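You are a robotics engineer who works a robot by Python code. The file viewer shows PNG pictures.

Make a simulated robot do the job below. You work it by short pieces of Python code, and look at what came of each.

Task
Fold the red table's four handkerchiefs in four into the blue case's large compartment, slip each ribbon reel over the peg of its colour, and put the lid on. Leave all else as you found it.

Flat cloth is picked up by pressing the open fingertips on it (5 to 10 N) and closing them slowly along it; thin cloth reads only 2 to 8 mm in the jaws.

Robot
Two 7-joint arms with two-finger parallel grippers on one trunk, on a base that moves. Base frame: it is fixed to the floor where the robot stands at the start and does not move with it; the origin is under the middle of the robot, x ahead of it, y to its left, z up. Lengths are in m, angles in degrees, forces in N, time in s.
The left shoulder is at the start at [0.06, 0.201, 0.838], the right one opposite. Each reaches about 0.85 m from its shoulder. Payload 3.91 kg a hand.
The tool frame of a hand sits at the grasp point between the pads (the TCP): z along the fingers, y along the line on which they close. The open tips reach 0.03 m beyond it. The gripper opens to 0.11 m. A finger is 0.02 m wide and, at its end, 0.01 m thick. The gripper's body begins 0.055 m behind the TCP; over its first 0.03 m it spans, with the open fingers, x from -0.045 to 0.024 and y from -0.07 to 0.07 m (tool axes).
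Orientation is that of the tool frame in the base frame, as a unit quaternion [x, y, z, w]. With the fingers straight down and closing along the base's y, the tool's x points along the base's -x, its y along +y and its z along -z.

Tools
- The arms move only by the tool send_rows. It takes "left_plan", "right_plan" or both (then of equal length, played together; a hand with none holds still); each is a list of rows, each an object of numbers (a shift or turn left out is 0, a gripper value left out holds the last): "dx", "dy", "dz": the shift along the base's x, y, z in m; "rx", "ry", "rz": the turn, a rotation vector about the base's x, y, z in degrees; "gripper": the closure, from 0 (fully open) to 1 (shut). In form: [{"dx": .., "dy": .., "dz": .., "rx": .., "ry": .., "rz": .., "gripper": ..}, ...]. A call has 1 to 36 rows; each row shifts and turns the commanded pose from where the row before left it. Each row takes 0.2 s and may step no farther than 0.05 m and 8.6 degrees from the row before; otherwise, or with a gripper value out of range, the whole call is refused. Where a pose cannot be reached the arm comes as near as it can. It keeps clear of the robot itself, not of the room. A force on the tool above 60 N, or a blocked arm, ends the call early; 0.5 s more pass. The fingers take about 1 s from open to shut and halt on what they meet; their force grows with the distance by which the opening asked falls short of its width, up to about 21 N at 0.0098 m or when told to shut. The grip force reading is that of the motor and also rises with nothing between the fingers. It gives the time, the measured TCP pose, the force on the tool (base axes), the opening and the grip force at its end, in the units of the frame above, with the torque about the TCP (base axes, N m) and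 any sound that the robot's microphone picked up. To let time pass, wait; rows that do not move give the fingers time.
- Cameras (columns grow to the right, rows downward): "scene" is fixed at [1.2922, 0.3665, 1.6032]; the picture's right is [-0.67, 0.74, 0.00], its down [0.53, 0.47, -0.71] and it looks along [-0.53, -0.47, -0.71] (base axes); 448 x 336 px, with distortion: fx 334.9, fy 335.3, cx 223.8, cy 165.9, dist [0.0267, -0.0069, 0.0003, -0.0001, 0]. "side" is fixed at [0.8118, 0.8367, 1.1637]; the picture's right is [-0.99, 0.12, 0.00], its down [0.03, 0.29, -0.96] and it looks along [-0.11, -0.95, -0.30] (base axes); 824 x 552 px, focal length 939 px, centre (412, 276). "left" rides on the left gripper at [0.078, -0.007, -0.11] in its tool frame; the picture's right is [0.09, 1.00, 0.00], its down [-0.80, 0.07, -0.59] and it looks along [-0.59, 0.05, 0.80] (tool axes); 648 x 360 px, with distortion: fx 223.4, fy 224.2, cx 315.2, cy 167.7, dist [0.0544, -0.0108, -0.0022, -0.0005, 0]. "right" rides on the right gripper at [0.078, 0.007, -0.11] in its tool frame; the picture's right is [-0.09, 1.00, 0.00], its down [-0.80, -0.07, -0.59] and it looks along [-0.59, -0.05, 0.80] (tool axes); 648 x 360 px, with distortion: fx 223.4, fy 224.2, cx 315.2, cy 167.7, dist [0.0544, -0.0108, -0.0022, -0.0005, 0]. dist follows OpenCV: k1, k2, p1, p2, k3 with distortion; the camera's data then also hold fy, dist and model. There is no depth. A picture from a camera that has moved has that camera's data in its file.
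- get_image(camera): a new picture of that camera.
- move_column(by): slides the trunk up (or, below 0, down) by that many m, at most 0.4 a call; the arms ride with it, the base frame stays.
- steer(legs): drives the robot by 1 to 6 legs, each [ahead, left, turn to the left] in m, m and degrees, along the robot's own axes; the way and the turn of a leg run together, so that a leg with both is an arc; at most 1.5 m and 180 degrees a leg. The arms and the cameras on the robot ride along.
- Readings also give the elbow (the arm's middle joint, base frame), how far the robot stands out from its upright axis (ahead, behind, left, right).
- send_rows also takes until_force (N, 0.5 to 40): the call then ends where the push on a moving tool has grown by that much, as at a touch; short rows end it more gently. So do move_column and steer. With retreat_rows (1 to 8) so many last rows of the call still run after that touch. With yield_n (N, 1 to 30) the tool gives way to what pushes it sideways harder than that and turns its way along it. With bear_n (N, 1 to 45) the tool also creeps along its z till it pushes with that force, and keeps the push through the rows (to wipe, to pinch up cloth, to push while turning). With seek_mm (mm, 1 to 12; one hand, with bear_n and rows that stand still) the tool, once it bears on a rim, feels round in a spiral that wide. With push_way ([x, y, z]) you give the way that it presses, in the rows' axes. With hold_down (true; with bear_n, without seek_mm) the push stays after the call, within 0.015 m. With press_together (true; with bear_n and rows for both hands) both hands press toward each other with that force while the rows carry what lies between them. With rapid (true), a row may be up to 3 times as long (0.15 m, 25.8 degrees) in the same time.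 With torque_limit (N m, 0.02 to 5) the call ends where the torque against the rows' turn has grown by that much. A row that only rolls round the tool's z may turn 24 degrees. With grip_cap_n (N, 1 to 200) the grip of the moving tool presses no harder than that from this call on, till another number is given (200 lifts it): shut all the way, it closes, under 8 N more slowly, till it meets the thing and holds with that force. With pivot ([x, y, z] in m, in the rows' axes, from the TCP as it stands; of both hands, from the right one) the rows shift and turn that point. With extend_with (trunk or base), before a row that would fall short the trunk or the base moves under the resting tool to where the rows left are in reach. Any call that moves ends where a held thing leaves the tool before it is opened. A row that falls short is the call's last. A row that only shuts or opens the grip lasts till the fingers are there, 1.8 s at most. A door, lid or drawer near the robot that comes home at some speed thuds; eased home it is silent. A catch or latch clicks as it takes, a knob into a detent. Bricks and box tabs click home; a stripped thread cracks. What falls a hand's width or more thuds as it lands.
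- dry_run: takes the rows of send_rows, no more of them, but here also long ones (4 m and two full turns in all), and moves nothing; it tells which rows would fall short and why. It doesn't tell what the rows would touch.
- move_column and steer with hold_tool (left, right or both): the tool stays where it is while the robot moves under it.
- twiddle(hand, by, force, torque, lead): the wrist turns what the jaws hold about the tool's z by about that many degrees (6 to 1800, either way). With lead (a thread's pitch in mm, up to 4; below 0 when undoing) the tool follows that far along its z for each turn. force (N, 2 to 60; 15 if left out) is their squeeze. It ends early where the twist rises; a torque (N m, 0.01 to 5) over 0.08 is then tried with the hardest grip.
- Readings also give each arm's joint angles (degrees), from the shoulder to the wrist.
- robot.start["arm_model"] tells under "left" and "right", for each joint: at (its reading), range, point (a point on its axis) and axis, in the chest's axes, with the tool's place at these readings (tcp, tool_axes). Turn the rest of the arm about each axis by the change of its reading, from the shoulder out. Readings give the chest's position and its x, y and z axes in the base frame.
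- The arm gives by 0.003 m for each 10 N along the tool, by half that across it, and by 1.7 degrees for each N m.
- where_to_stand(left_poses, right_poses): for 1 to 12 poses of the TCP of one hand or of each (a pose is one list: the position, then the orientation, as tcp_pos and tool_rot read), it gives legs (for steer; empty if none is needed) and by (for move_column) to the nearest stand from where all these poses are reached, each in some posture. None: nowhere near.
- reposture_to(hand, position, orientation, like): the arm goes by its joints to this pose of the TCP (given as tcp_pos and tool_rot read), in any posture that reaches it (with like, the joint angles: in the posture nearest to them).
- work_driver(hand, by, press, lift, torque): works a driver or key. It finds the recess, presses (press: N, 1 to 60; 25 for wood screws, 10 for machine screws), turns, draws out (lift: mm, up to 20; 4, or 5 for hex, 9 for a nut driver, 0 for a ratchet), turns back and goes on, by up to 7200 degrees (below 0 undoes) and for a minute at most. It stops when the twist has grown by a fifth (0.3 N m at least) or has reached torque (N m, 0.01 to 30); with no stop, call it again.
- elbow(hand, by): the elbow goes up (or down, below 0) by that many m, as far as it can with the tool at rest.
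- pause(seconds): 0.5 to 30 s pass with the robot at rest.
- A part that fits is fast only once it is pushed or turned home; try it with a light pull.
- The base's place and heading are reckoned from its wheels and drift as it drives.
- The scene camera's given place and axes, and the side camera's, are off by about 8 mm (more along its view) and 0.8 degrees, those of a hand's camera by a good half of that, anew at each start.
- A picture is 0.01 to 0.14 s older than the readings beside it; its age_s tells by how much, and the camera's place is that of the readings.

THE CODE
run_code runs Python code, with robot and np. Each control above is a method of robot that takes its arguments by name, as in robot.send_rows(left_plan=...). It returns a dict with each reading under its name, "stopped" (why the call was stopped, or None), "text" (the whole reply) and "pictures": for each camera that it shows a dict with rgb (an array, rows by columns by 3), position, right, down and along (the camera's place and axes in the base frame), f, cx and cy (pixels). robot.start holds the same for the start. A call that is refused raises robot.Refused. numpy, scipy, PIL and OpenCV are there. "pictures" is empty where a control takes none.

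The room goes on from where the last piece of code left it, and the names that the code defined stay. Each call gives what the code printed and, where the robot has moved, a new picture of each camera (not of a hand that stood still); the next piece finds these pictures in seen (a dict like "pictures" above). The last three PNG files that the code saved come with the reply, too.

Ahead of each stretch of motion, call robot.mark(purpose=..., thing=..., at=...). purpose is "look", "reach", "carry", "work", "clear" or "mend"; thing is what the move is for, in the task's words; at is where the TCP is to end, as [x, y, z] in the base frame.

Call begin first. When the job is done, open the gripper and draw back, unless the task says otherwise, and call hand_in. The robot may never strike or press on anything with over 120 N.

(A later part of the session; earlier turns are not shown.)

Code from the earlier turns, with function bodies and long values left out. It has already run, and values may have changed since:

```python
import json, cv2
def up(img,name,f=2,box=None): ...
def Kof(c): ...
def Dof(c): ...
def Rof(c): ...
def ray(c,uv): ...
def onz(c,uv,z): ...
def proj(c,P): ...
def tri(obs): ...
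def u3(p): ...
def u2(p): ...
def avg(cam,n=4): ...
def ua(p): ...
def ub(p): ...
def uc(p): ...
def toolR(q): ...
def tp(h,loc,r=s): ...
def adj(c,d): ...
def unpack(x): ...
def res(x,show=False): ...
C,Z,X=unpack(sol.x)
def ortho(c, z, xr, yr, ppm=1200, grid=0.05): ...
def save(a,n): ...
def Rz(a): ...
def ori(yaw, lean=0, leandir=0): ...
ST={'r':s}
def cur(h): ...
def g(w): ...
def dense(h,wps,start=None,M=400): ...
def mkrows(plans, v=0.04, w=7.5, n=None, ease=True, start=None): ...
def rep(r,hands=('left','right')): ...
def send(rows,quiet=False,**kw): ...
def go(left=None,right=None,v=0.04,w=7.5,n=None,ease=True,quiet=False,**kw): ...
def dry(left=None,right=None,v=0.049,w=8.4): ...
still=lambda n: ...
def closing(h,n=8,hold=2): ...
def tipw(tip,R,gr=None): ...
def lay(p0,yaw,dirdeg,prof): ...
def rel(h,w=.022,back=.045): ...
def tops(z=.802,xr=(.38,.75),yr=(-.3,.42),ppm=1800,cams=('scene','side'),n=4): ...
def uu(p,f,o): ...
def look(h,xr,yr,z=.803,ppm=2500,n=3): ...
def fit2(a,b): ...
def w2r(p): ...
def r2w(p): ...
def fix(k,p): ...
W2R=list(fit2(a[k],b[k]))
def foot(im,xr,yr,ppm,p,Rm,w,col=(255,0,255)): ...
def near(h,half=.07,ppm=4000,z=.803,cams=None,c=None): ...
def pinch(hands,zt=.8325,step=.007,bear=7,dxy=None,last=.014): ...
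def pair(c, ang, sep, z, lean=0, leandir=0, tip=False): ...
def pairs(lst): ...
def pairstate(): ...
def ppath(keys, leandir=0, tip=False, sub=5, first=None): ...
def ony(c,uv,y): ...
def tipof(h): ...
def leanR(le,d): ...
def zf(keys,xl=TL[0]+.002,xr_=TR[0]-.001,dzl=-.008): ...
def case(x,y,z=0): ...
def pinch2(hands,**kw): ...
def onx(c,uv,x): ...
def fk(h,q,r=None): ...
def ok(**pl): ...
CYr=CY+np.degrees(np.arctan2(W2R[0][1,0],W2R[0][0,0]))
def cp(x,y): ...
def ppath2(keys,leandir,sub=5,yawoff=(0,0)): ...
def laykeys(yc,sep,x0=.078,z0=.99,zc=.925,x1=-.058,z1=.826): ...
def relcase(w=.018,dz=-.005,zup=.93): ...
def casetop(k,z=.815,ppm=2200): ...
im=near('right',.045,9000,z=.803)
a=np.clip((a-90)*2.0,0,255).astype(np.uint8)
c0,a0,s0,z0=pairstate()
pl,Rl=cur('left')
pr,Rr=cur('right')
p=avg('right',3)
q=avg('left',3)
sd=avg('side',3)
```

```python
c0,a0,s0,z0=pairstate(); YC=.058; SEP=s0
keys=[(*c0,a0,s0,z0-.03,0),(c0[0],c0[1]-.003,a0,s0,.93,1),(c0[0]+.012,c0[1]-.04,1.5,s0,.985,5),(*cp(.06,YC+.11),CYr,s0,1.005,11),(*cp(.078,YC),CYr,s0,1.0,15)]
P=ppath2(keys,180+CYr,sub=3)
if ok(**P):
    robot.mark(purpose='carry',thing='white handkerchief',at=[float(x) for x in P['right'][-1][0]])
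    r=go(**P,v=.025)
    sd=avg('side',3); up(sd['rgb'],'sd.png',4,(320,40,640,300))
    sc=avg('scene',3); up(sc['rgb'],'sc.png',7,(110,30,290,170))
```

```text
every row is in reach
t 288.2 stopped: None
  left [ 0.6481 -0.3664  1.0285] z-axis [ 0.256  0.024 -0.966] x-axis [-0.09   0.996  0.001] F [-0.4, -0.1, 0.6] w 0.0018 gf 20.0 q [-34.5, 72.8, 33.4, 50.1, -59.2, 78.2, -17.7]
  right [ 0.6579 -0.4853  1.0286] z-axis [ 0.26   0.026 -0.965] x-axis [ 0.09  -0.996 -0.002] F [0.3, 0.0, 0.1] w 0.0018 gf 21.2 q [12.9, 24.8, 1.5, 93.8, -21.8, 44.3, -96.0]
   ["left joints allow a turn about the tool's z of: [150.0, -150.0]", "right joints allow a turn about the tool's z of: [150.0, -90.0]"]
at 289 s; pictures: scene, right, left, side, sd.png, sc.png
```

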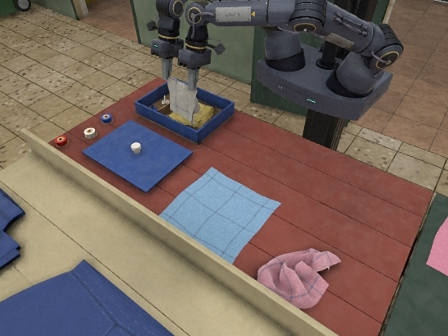

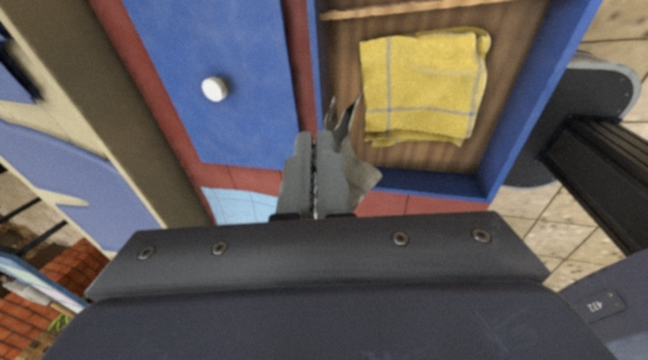

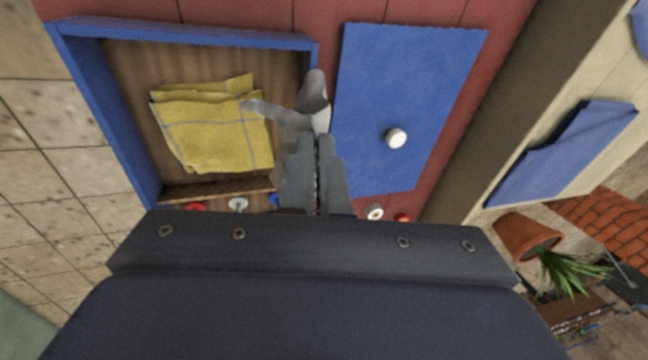

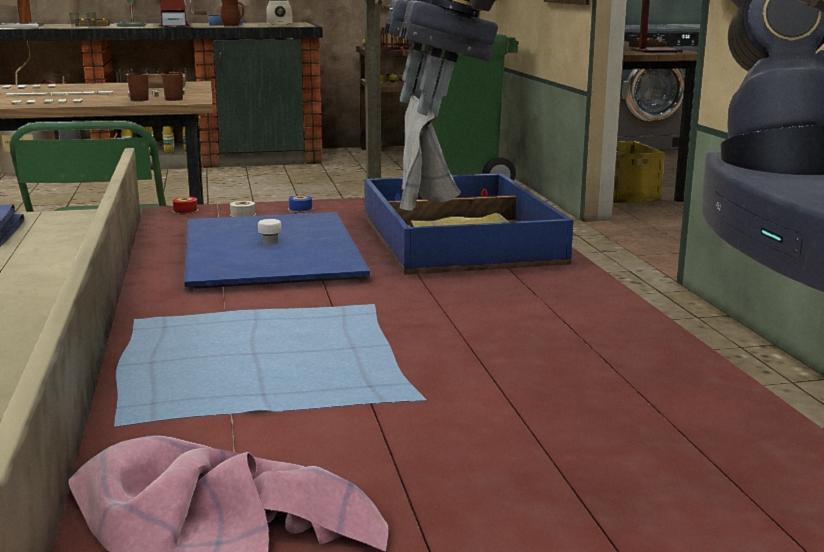

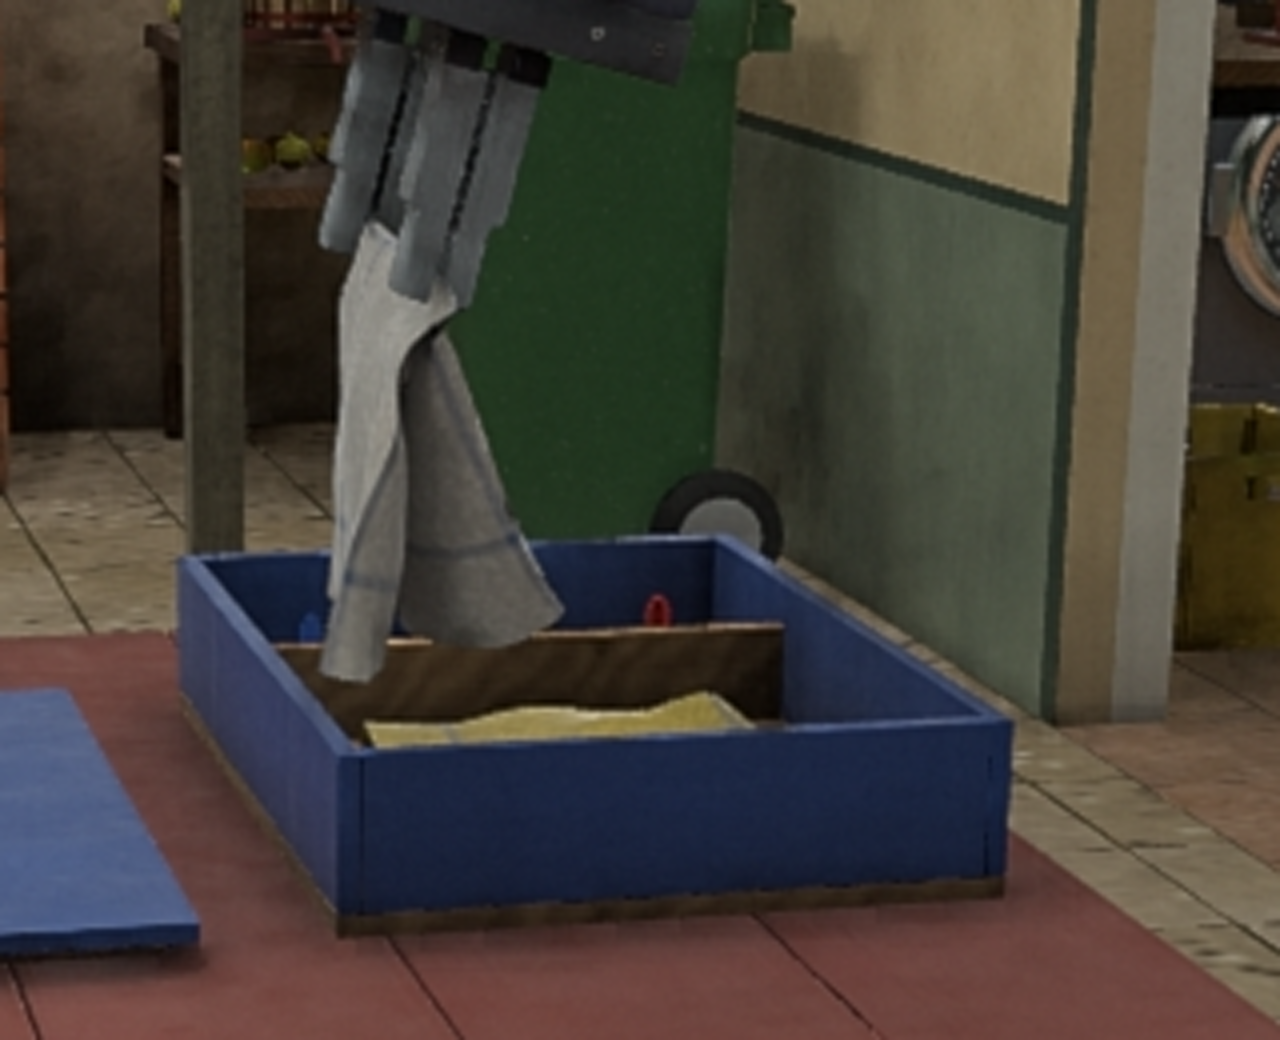

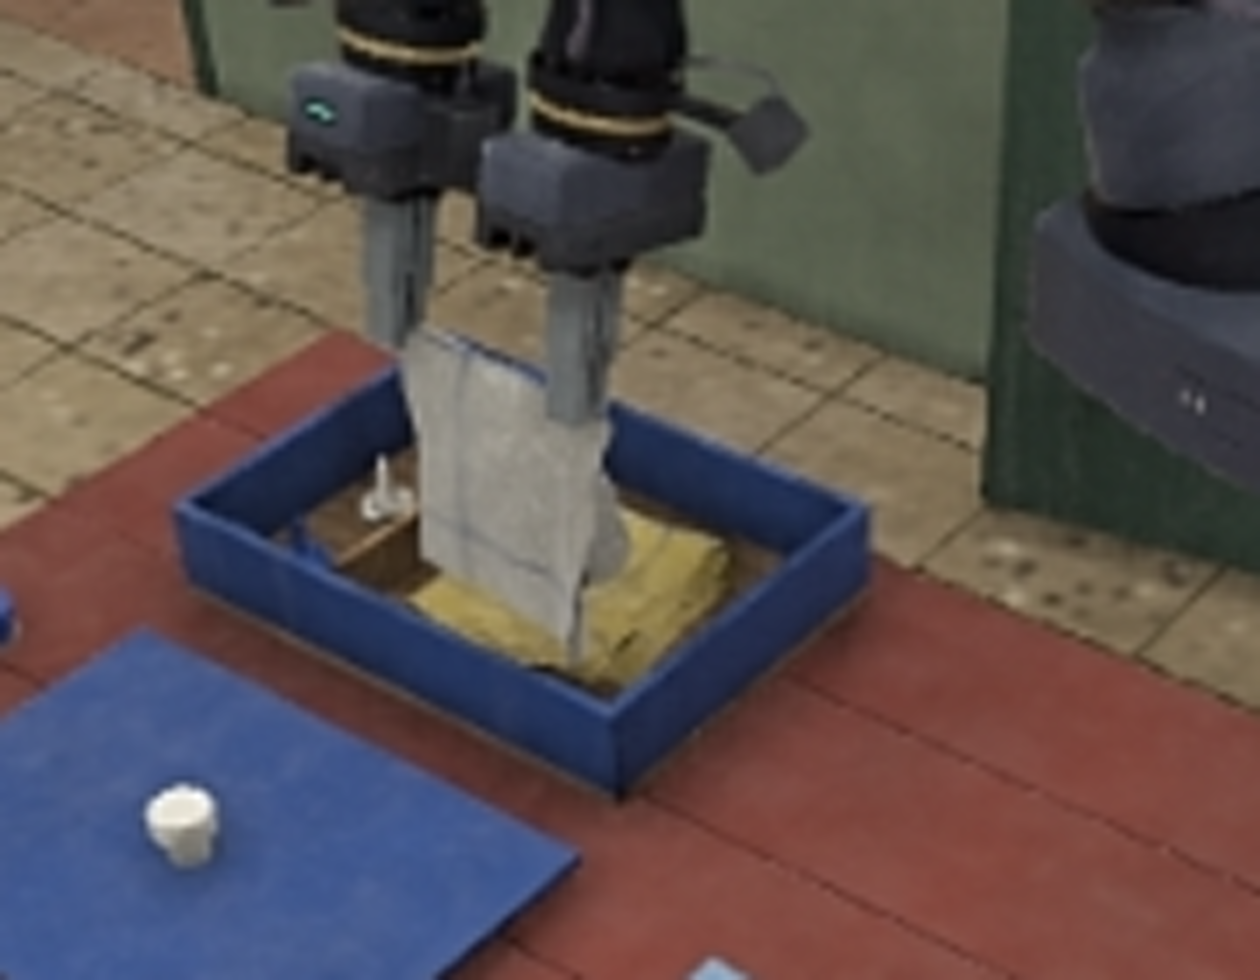

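```python
robot.mark(purpose='carry',thing='white handkerchief',at=[float(x) for x in cur('right')[0]])
r=robot.steer(legs=[[.106,0,0]],hold_tool='both'); ST['r']=r; rep(r)
print([l for l in r['text'].split('\n') if l.startswith(('robot x','chest p','trunk'))])
pl=avg('left',3); pr=avg('right',3)
im=np.concatenate([ortho(fix(k,p),.862,(.42,.80),(-.68,-.28),2200) for k,p in(('left',pl),('right',pr))],1)
for j in (0,1):
    for n in('c1','c2','c3','c4'):
        q=w2r(X[n]); cv2.drawMarker(im,(int((-.28-q[1])*2200+j*880),int((.80-q[0])*2200)),(255,0,0),cv2.MARKER_CROSS,14,1)
save(im,'n.png')
```

```text
t 291.8 stopped: None
  left [ 0.648  -0.3673  1.0284] z-axis [ 0.257  0.025 -0.966] x-axis [-0.089  0.996  0.003] F [-0.2, 0.4, 0.4] w 0.0018 gf 20.5 q [-36.9, 64.1, 34.9, 72.9, -58.6, 73.9, -0.1]
  right [ 0.6576 -0.4864  1.0285] z-axis [ 0.259  0.024 -0.966] x-axis [ 0.087 -0.996 -0.001] F [0.4, 0.2, 0.3] w 0.0018 gf 21.3 q [16.3, 9.6, 0.5, 114.9, -21.9, 37.4, -98.1]
['trunk travel left (down, up): [-0.554, 0.036]', 'robot x, y, heading: [0.2381, -0.1537, -0.2]', 'chest position: [0.2428, -0.156, 1.1097]']
at 292 s; pictures: scene, side, n.png
```

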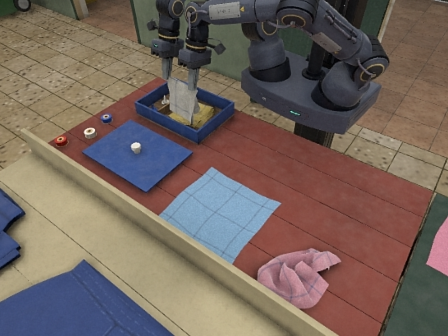

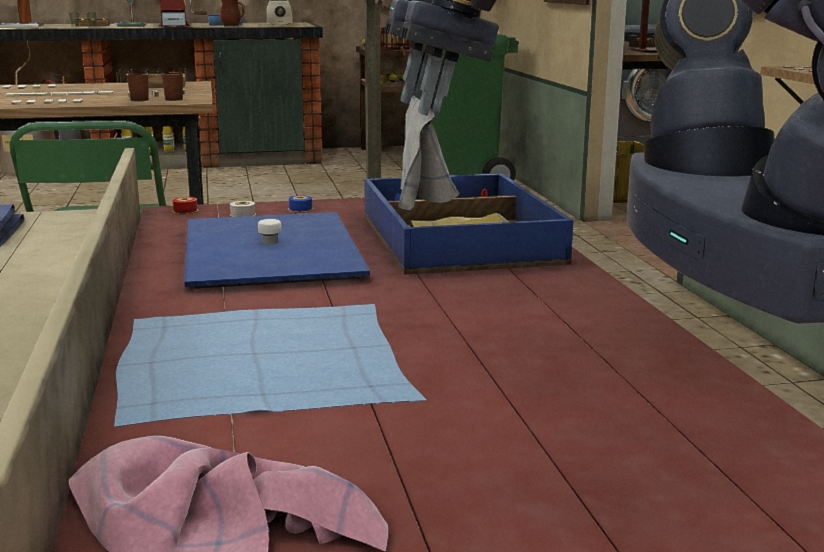

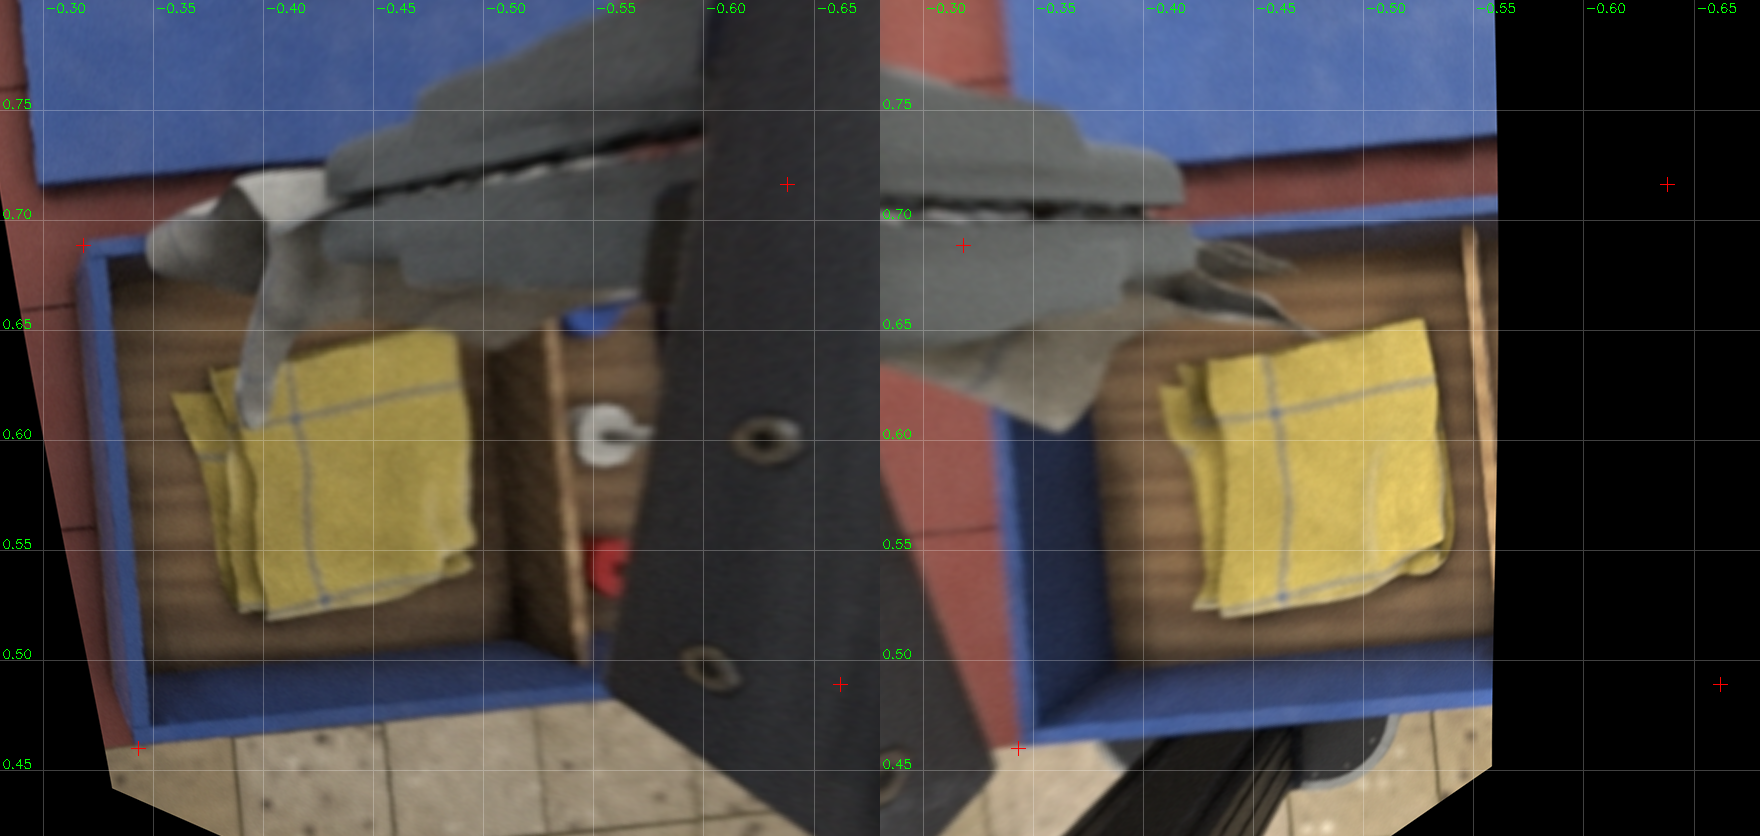

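```python
c0,a0,s0,z0=pairstate(); m=(tipof('left')+tipof('right'))/2
def laykeysB(yc,sep,x0=-.062,zc=.932,x1=.066,z1=.834):
    return [(*cp(x0,yc),CYr,sep,zc+.04,8),(*cp(x0+.004,yc),CYr,sep,zc+.004,12),(*cp(x0+.028,yc),CYr,sep,zc-.015,14),(*cp(x0*.45+x1*.55,yc),CYr,sep,zc*.56+z1*.44,17),(*cp(x1-.022,yc),CYr,sep,z1+.024,19),(*cp(x1,yc),CYr,sep,z1,20)]
keys=[(m[0],m[1],a0,s0,m[2],-15),(*cp(-.02,YC),CYr,s0,.998,-2)]+laykeysB(YC,s0)
P=ppath2(keys,CYr,sub=3)
if ok(**P):
    robot.mark(purpose='carry',thing='white handkerchief',at=[float(x) for x in P['right'][-1][0]])
    r=go(**P,v=.016)
    sc=avg('scene',3); up(sc['rgb'],'sc.png',7,(110,30,290,170))
    save(np.concatenate([casetop('left',.82),casetop('right',.82)],1),'n.png')
```

```text
every row is in reach
t 298.2 stopped: None
  left [ 0.6529 -0.3661  0.8616] z-axis [-0.335 -0.03  -0.942] x-axis [-0.089  0.996 -0.   ] F [0.1, 0.2, -0.5] w 0.0018 gf 20.6 q [-24.5, 90.0, 39.3, 51.9, -43.2, 77.4, -22.3]
  right [ 0.6646 -0.4846  0.8623] z-axis [-0.339 -0.027 -0.94 ] x-axis [ 0.091 -0.996 -0.004] F [-0.2, -0.2, -0.3] w 0.0018 gf 20.4 q [15.5, 47.4, -2.2, 92.3, -28.9, 57.7, -89.6]
   ["left joints allow a turn about the tool's z of: [150.0, -150.0]", "right joints allow a turn about the tool's z of: [150.0, -100.0]"]
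at 298 s; pictures: scene, right, left, side, sc.png, n.png
```

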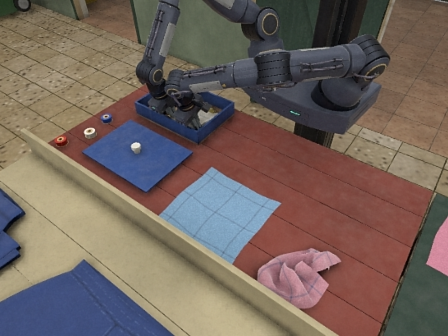

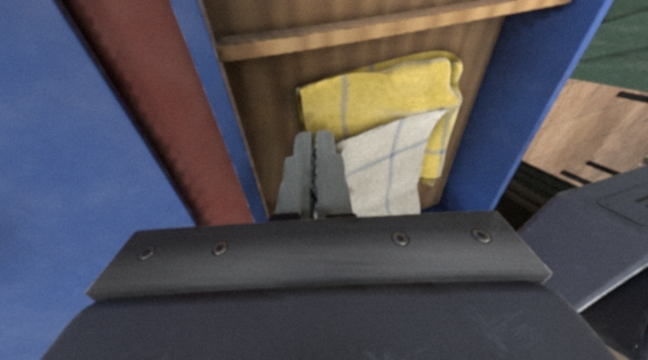

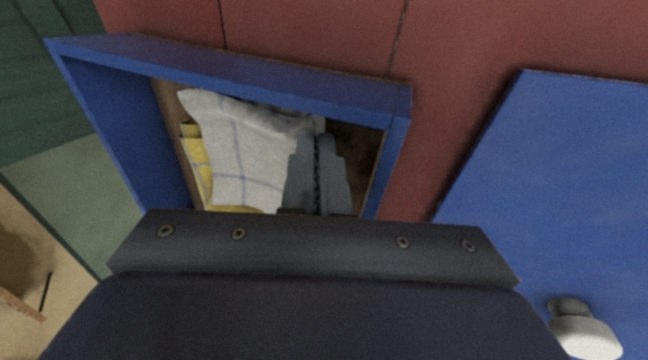

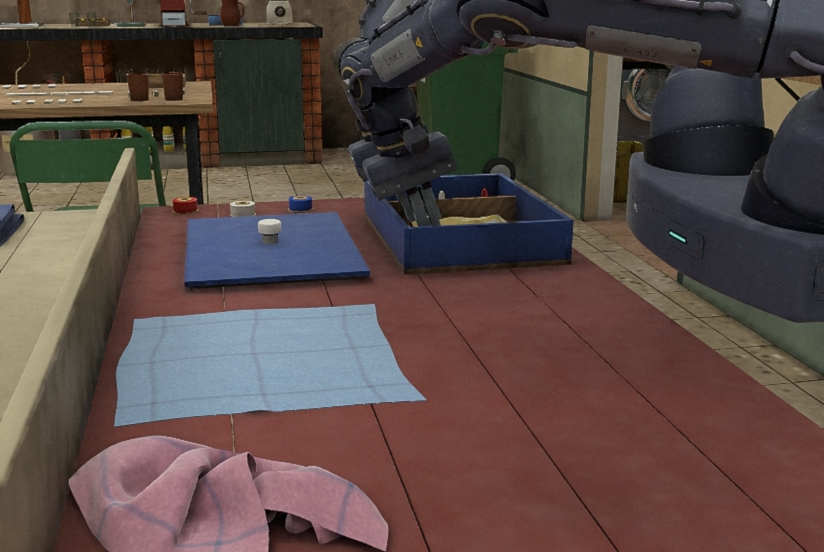

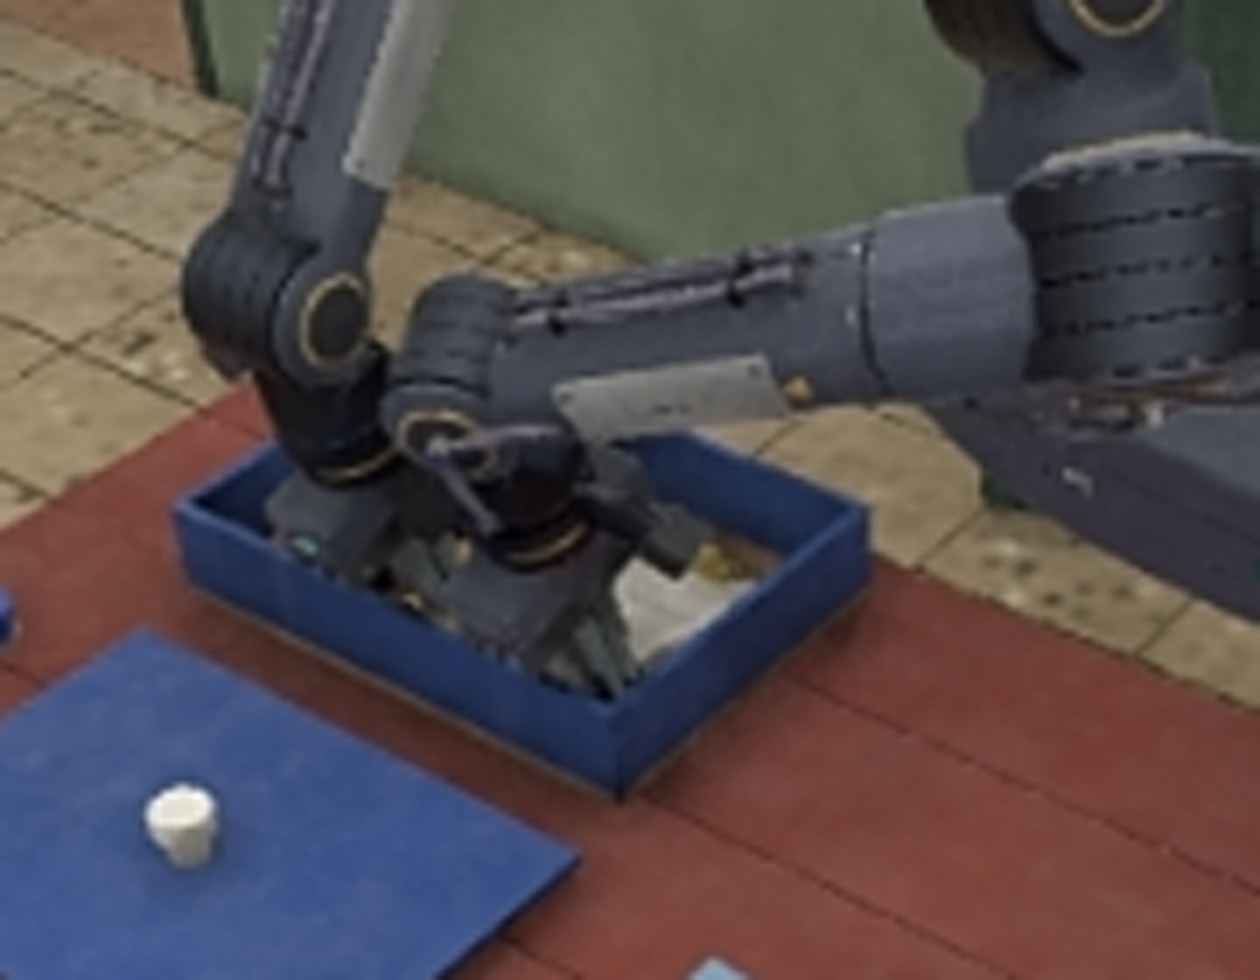

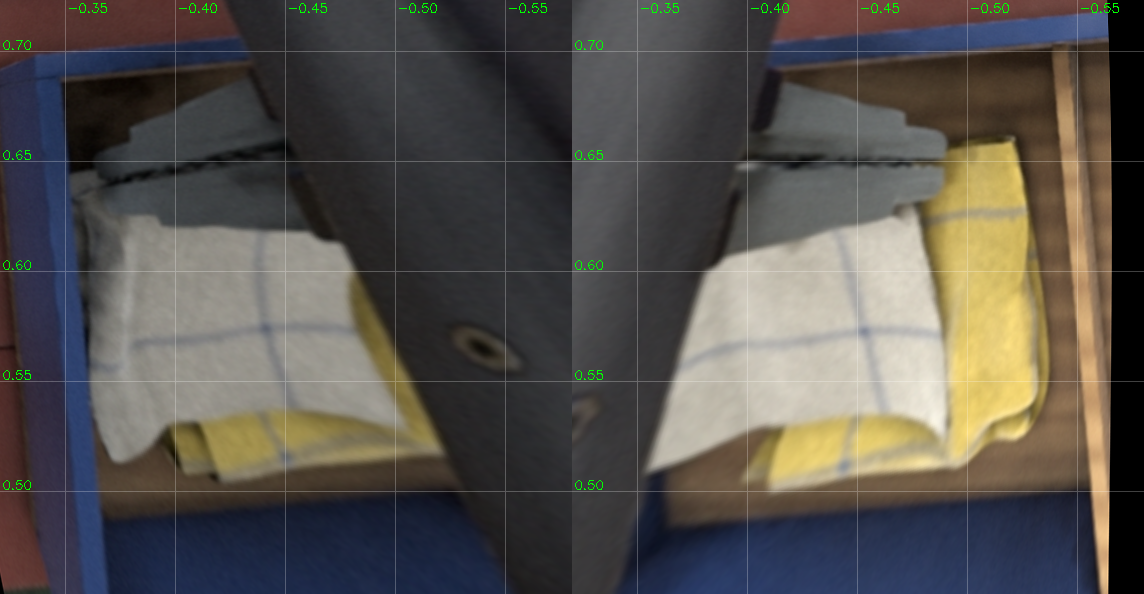

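```python
def relcaseB(w=.018,dz=-.006,zup=.925):
    r=send({h:[dict(dx=.002,dz=dz),dict(gripper=g(w))] for h in('left','right')},quiet=True)
    c0,a0,s0,z0=pairstate();tl,tr=tipof('left'),tipof('right');m=(tl+tr)/2;d=-cur('left')[1][:,2]
    k1=m+d*.032
    keys=[(m[0],m[1],a0,s0,m[2],20),(k1[0],k1[1],a0,s0,k1[2],18),(k1[0]-.010,k1[1],a0,s0,k1[2]+.03,10),(k1[0]-.04,k1[1]-.003,a0,s0,zup,2)]
    return go(**ppath2(keys,CYr,sub=3),v=.02)
robot.mark(purpose='clear',thing='white handkerchief',at=[.63,-.488,.955])
r=relcaseB()
sc=avg('scene',3); up(sc['rgb'],'sc.png',7,(110,30,290,170))
sd=avg('side',3); up(sd['rgb'],'sd.png',5,(340,130,600,290))
save(np.concatenate([casetop('left',.82),casetop('right',.82)],1),'n.png')
```

```text
t 301.2 stopped: None
  left [ 0.6173 -0.3682  0.9557] z-axis [-0.03  -0.003 -1.   ] x-axis [-0.095  0.996 -0.   ] F [0.4, 0.6, -0.1] w 0.018 gf 0.0 q [-31.3, 72.3, 37.3, 72.2, -50.1, 70.9, -4.0]
  right [ 0.6278 -0.4869  0.955 ] z-axis [-0.038 -0.006 -0.999] x-axis [ 0.091 -0.996  0.003] F [0.2, -0.3, 0.0] w 0.0177 gf 0.2 q [17.2, 22.3, 0.0, 112.8, -29.2, 44.6, -91.1]
   ["left joints allow a turn about the tool's z of: [160.0, -150.0]", "right joints allow a turn about the tool's z of: [150.0, -90.0]"]
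at 301 s; pictures: scene, right, left, side, sc.png, sd.png, n.png
```

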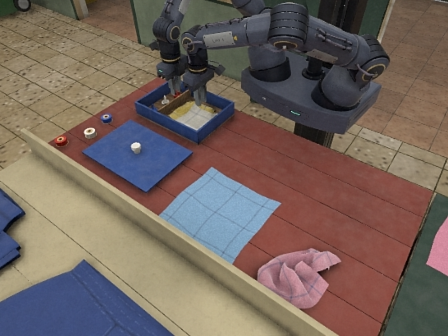

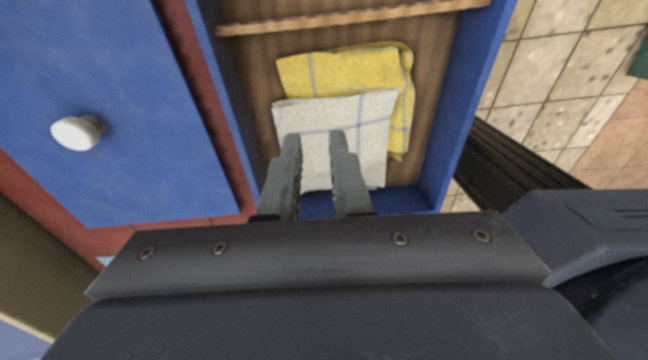

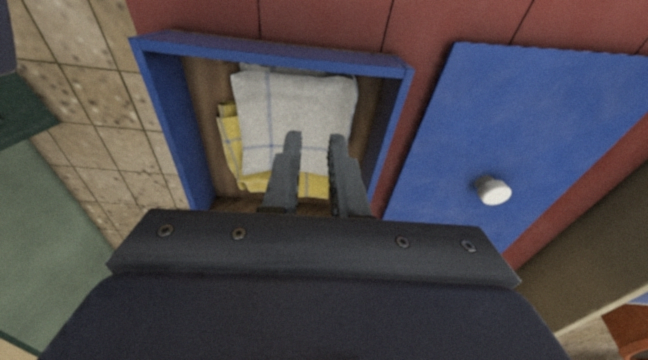

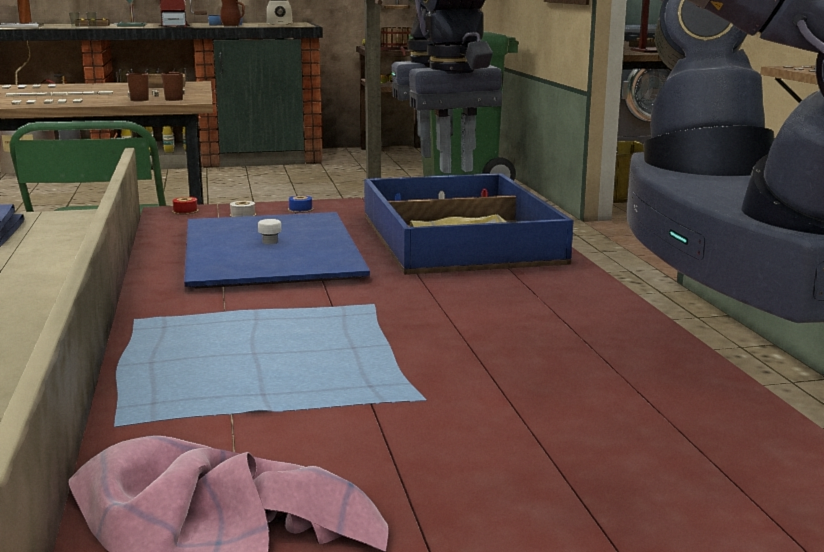

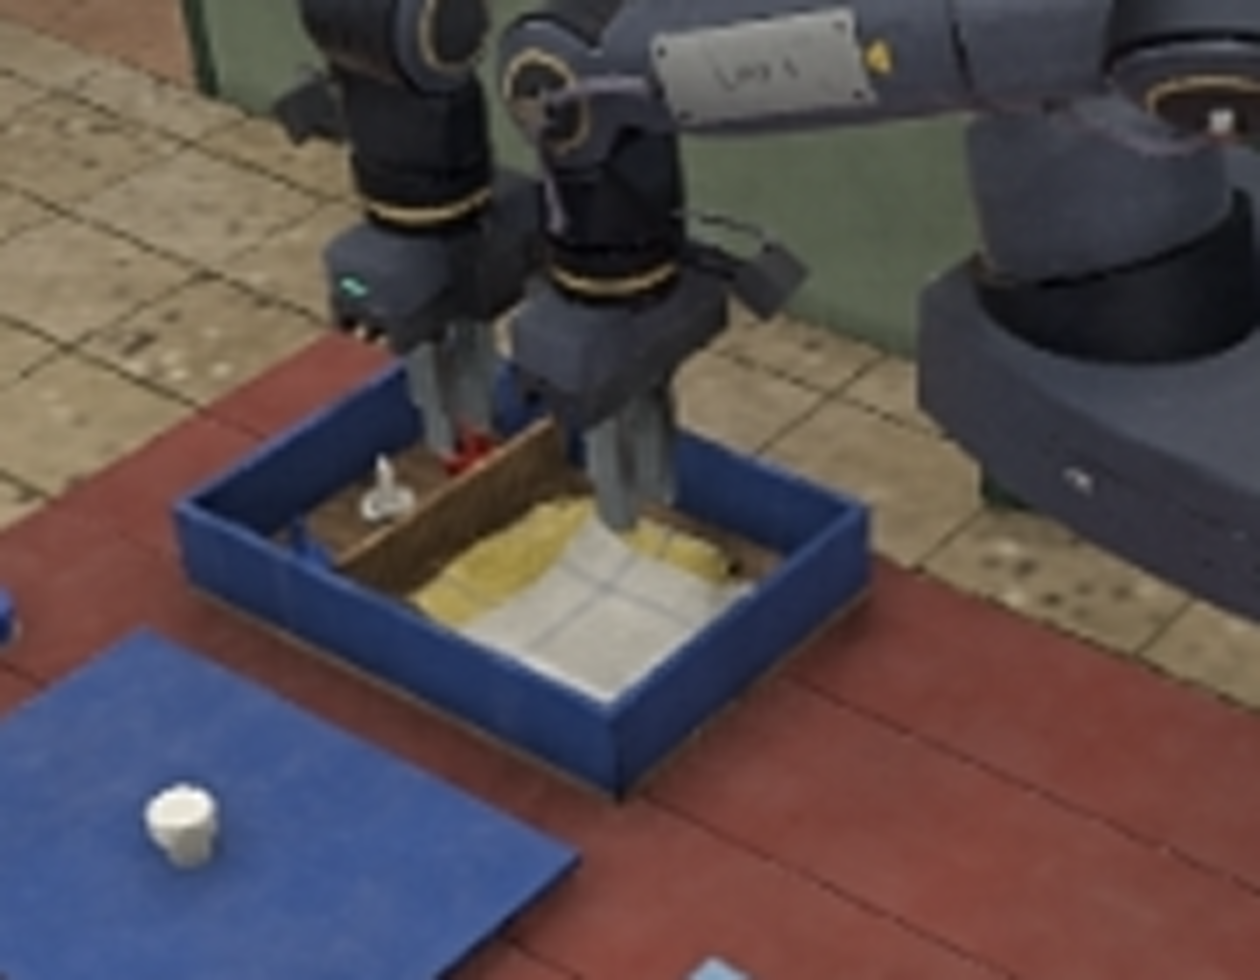

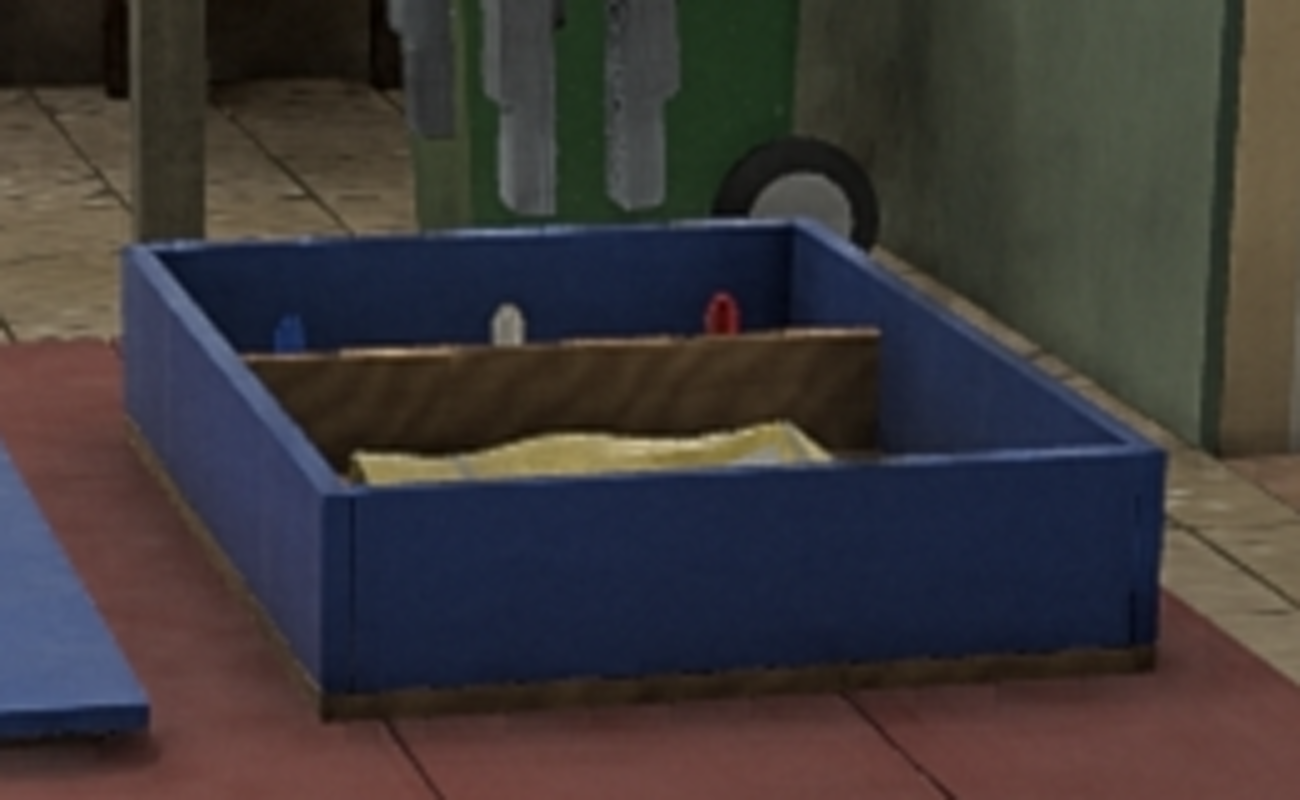

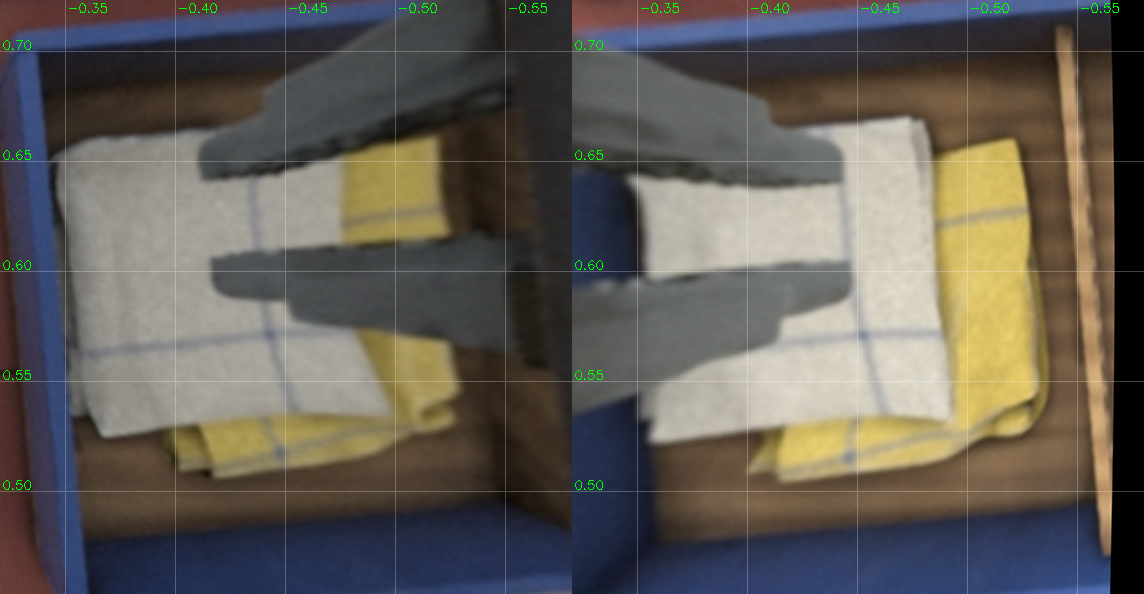

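```python
im=np.concatenate([ortho(fix(k,avg(k,4)),.802,(.68,1.06),(-.24,.13),2400) for k in('scene','side')],1)
save(im,'t.png'); print(W2R)
```

```text
[array([[ 1.    ,  0.0051,  0.    ],
       [-0.0051,  1.    , -0.    ],
       [-0.    ,  0.    ,  1.    ]]), array([ 0.004 , -0.0015,  0.    ])]
at 301 s; pictures: t.png
```

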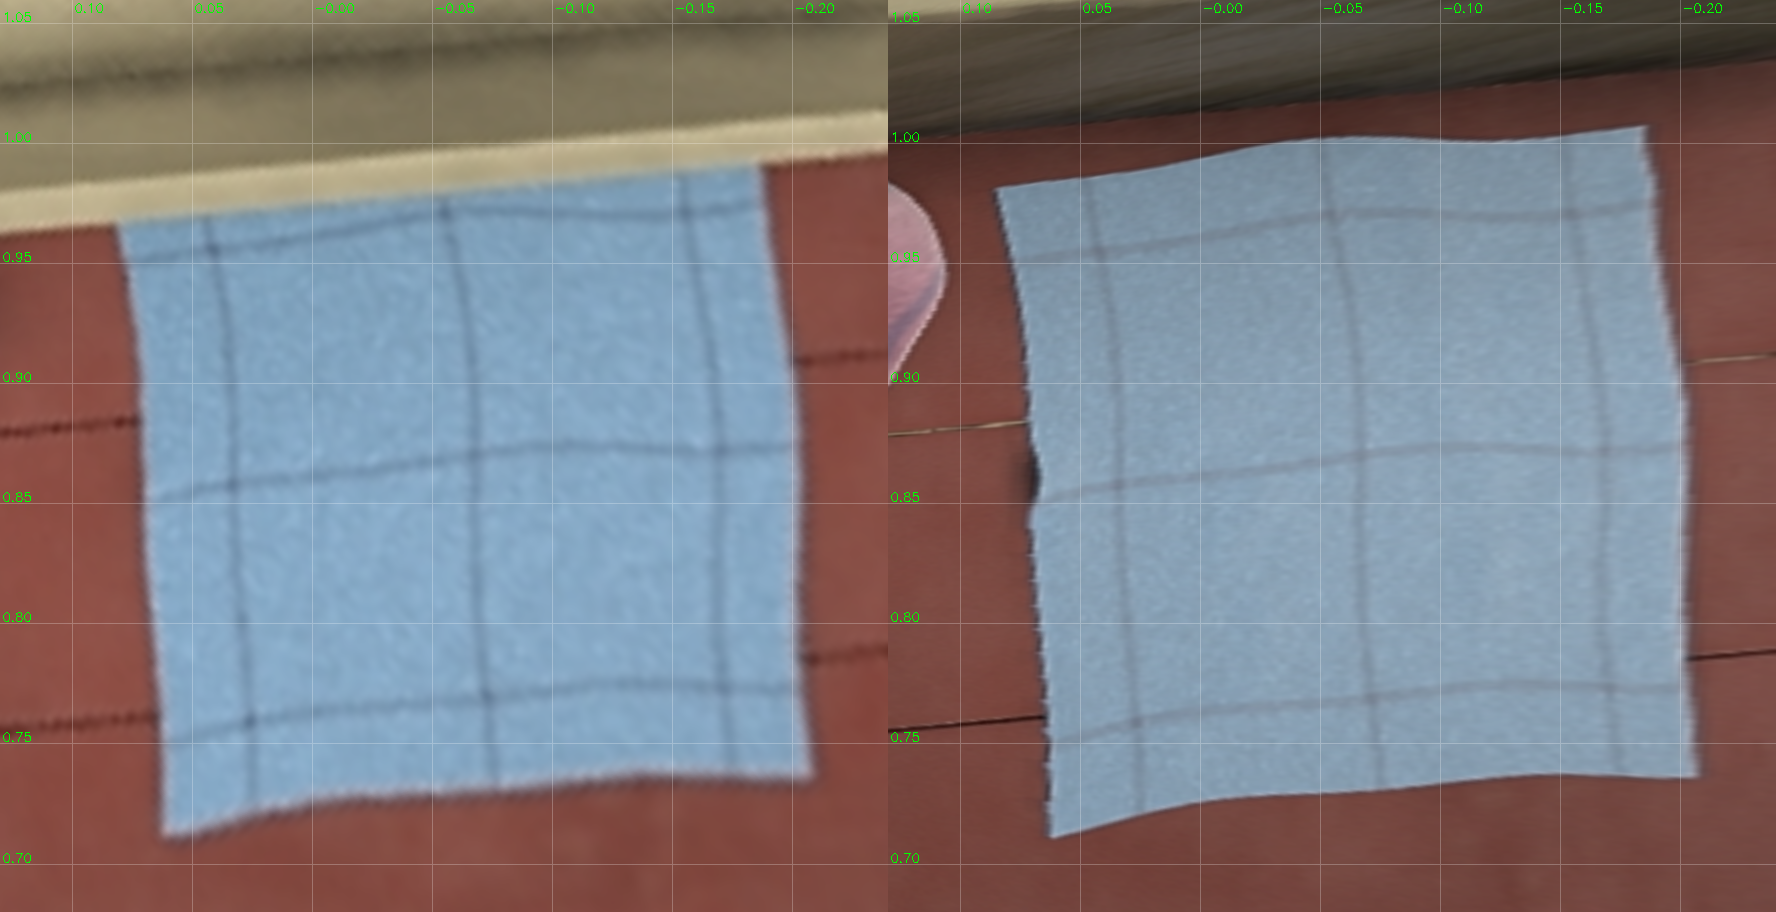

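```python
c0,a0,s0,z0=pairstate()
keys=[(*c0,a0,s0,z0-.03,0),(.70,-.30,5.4,.145,.925,0),(.82,-.125,5.4,.18,.89,0),(.8575,-.0667,5.4,.19,.825,0)]
P=ppath2(keys,0,sub=3); n=len(P['left'])
gs=np.interp(np.arange(n),[0,4,n],[g(.018),g(.045),g(.045)])
P={h:[(p,R,float(gg)) for (p,R),gg in zip(P[h],gs)] for h in P}
if ok(**P):
    robot.mark(purpose='reach',thing='blue handkerchief',at=[float(x) for x in P['right'][-1][0]])
    r=go(**P,v=.045)
    pl=avg('left',3); pr=avg('right',3)
    im=np.concatenate([ortho(fix(k,p),.802,(.68,1.06),(-.24,.13),2400) for k,p in(('left',pl),('right',pr))],1)
    save(im,'t.png')
```

```text
every row is in reach
t 305.0 stopped: None
  left [0.8487 0.0272 0.8544] z-axis [-0.006  0.003 -1.   ] x-axis [-0.095  0.996  0.003] F [0.2, 0.2, 0.1] w 0.0438 gf 0.1 q [15.4, 68.4, 31.5, 65.1, -57.2, 64.4, -54.2]
  right [ 0.867 -0.162  0.855] z-axis [-0.001 -0.001 -1.   ] x-axis [ 0.089 -0.996  0.001] F [0.2, 0.0, 0.1] w 0.0438 gf 0.0 q [-14.3, 78.5, 5.4, 46.5, -27.7, 63.6, -65.1]
   ["left joints allow a turn about the tool's z of: [120.0, -280.0]", "right joints allow a turn about the tool's z of: [260.0, -110.0]"]
at 305 s; pictures: scene, right, left, side, t.png
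```

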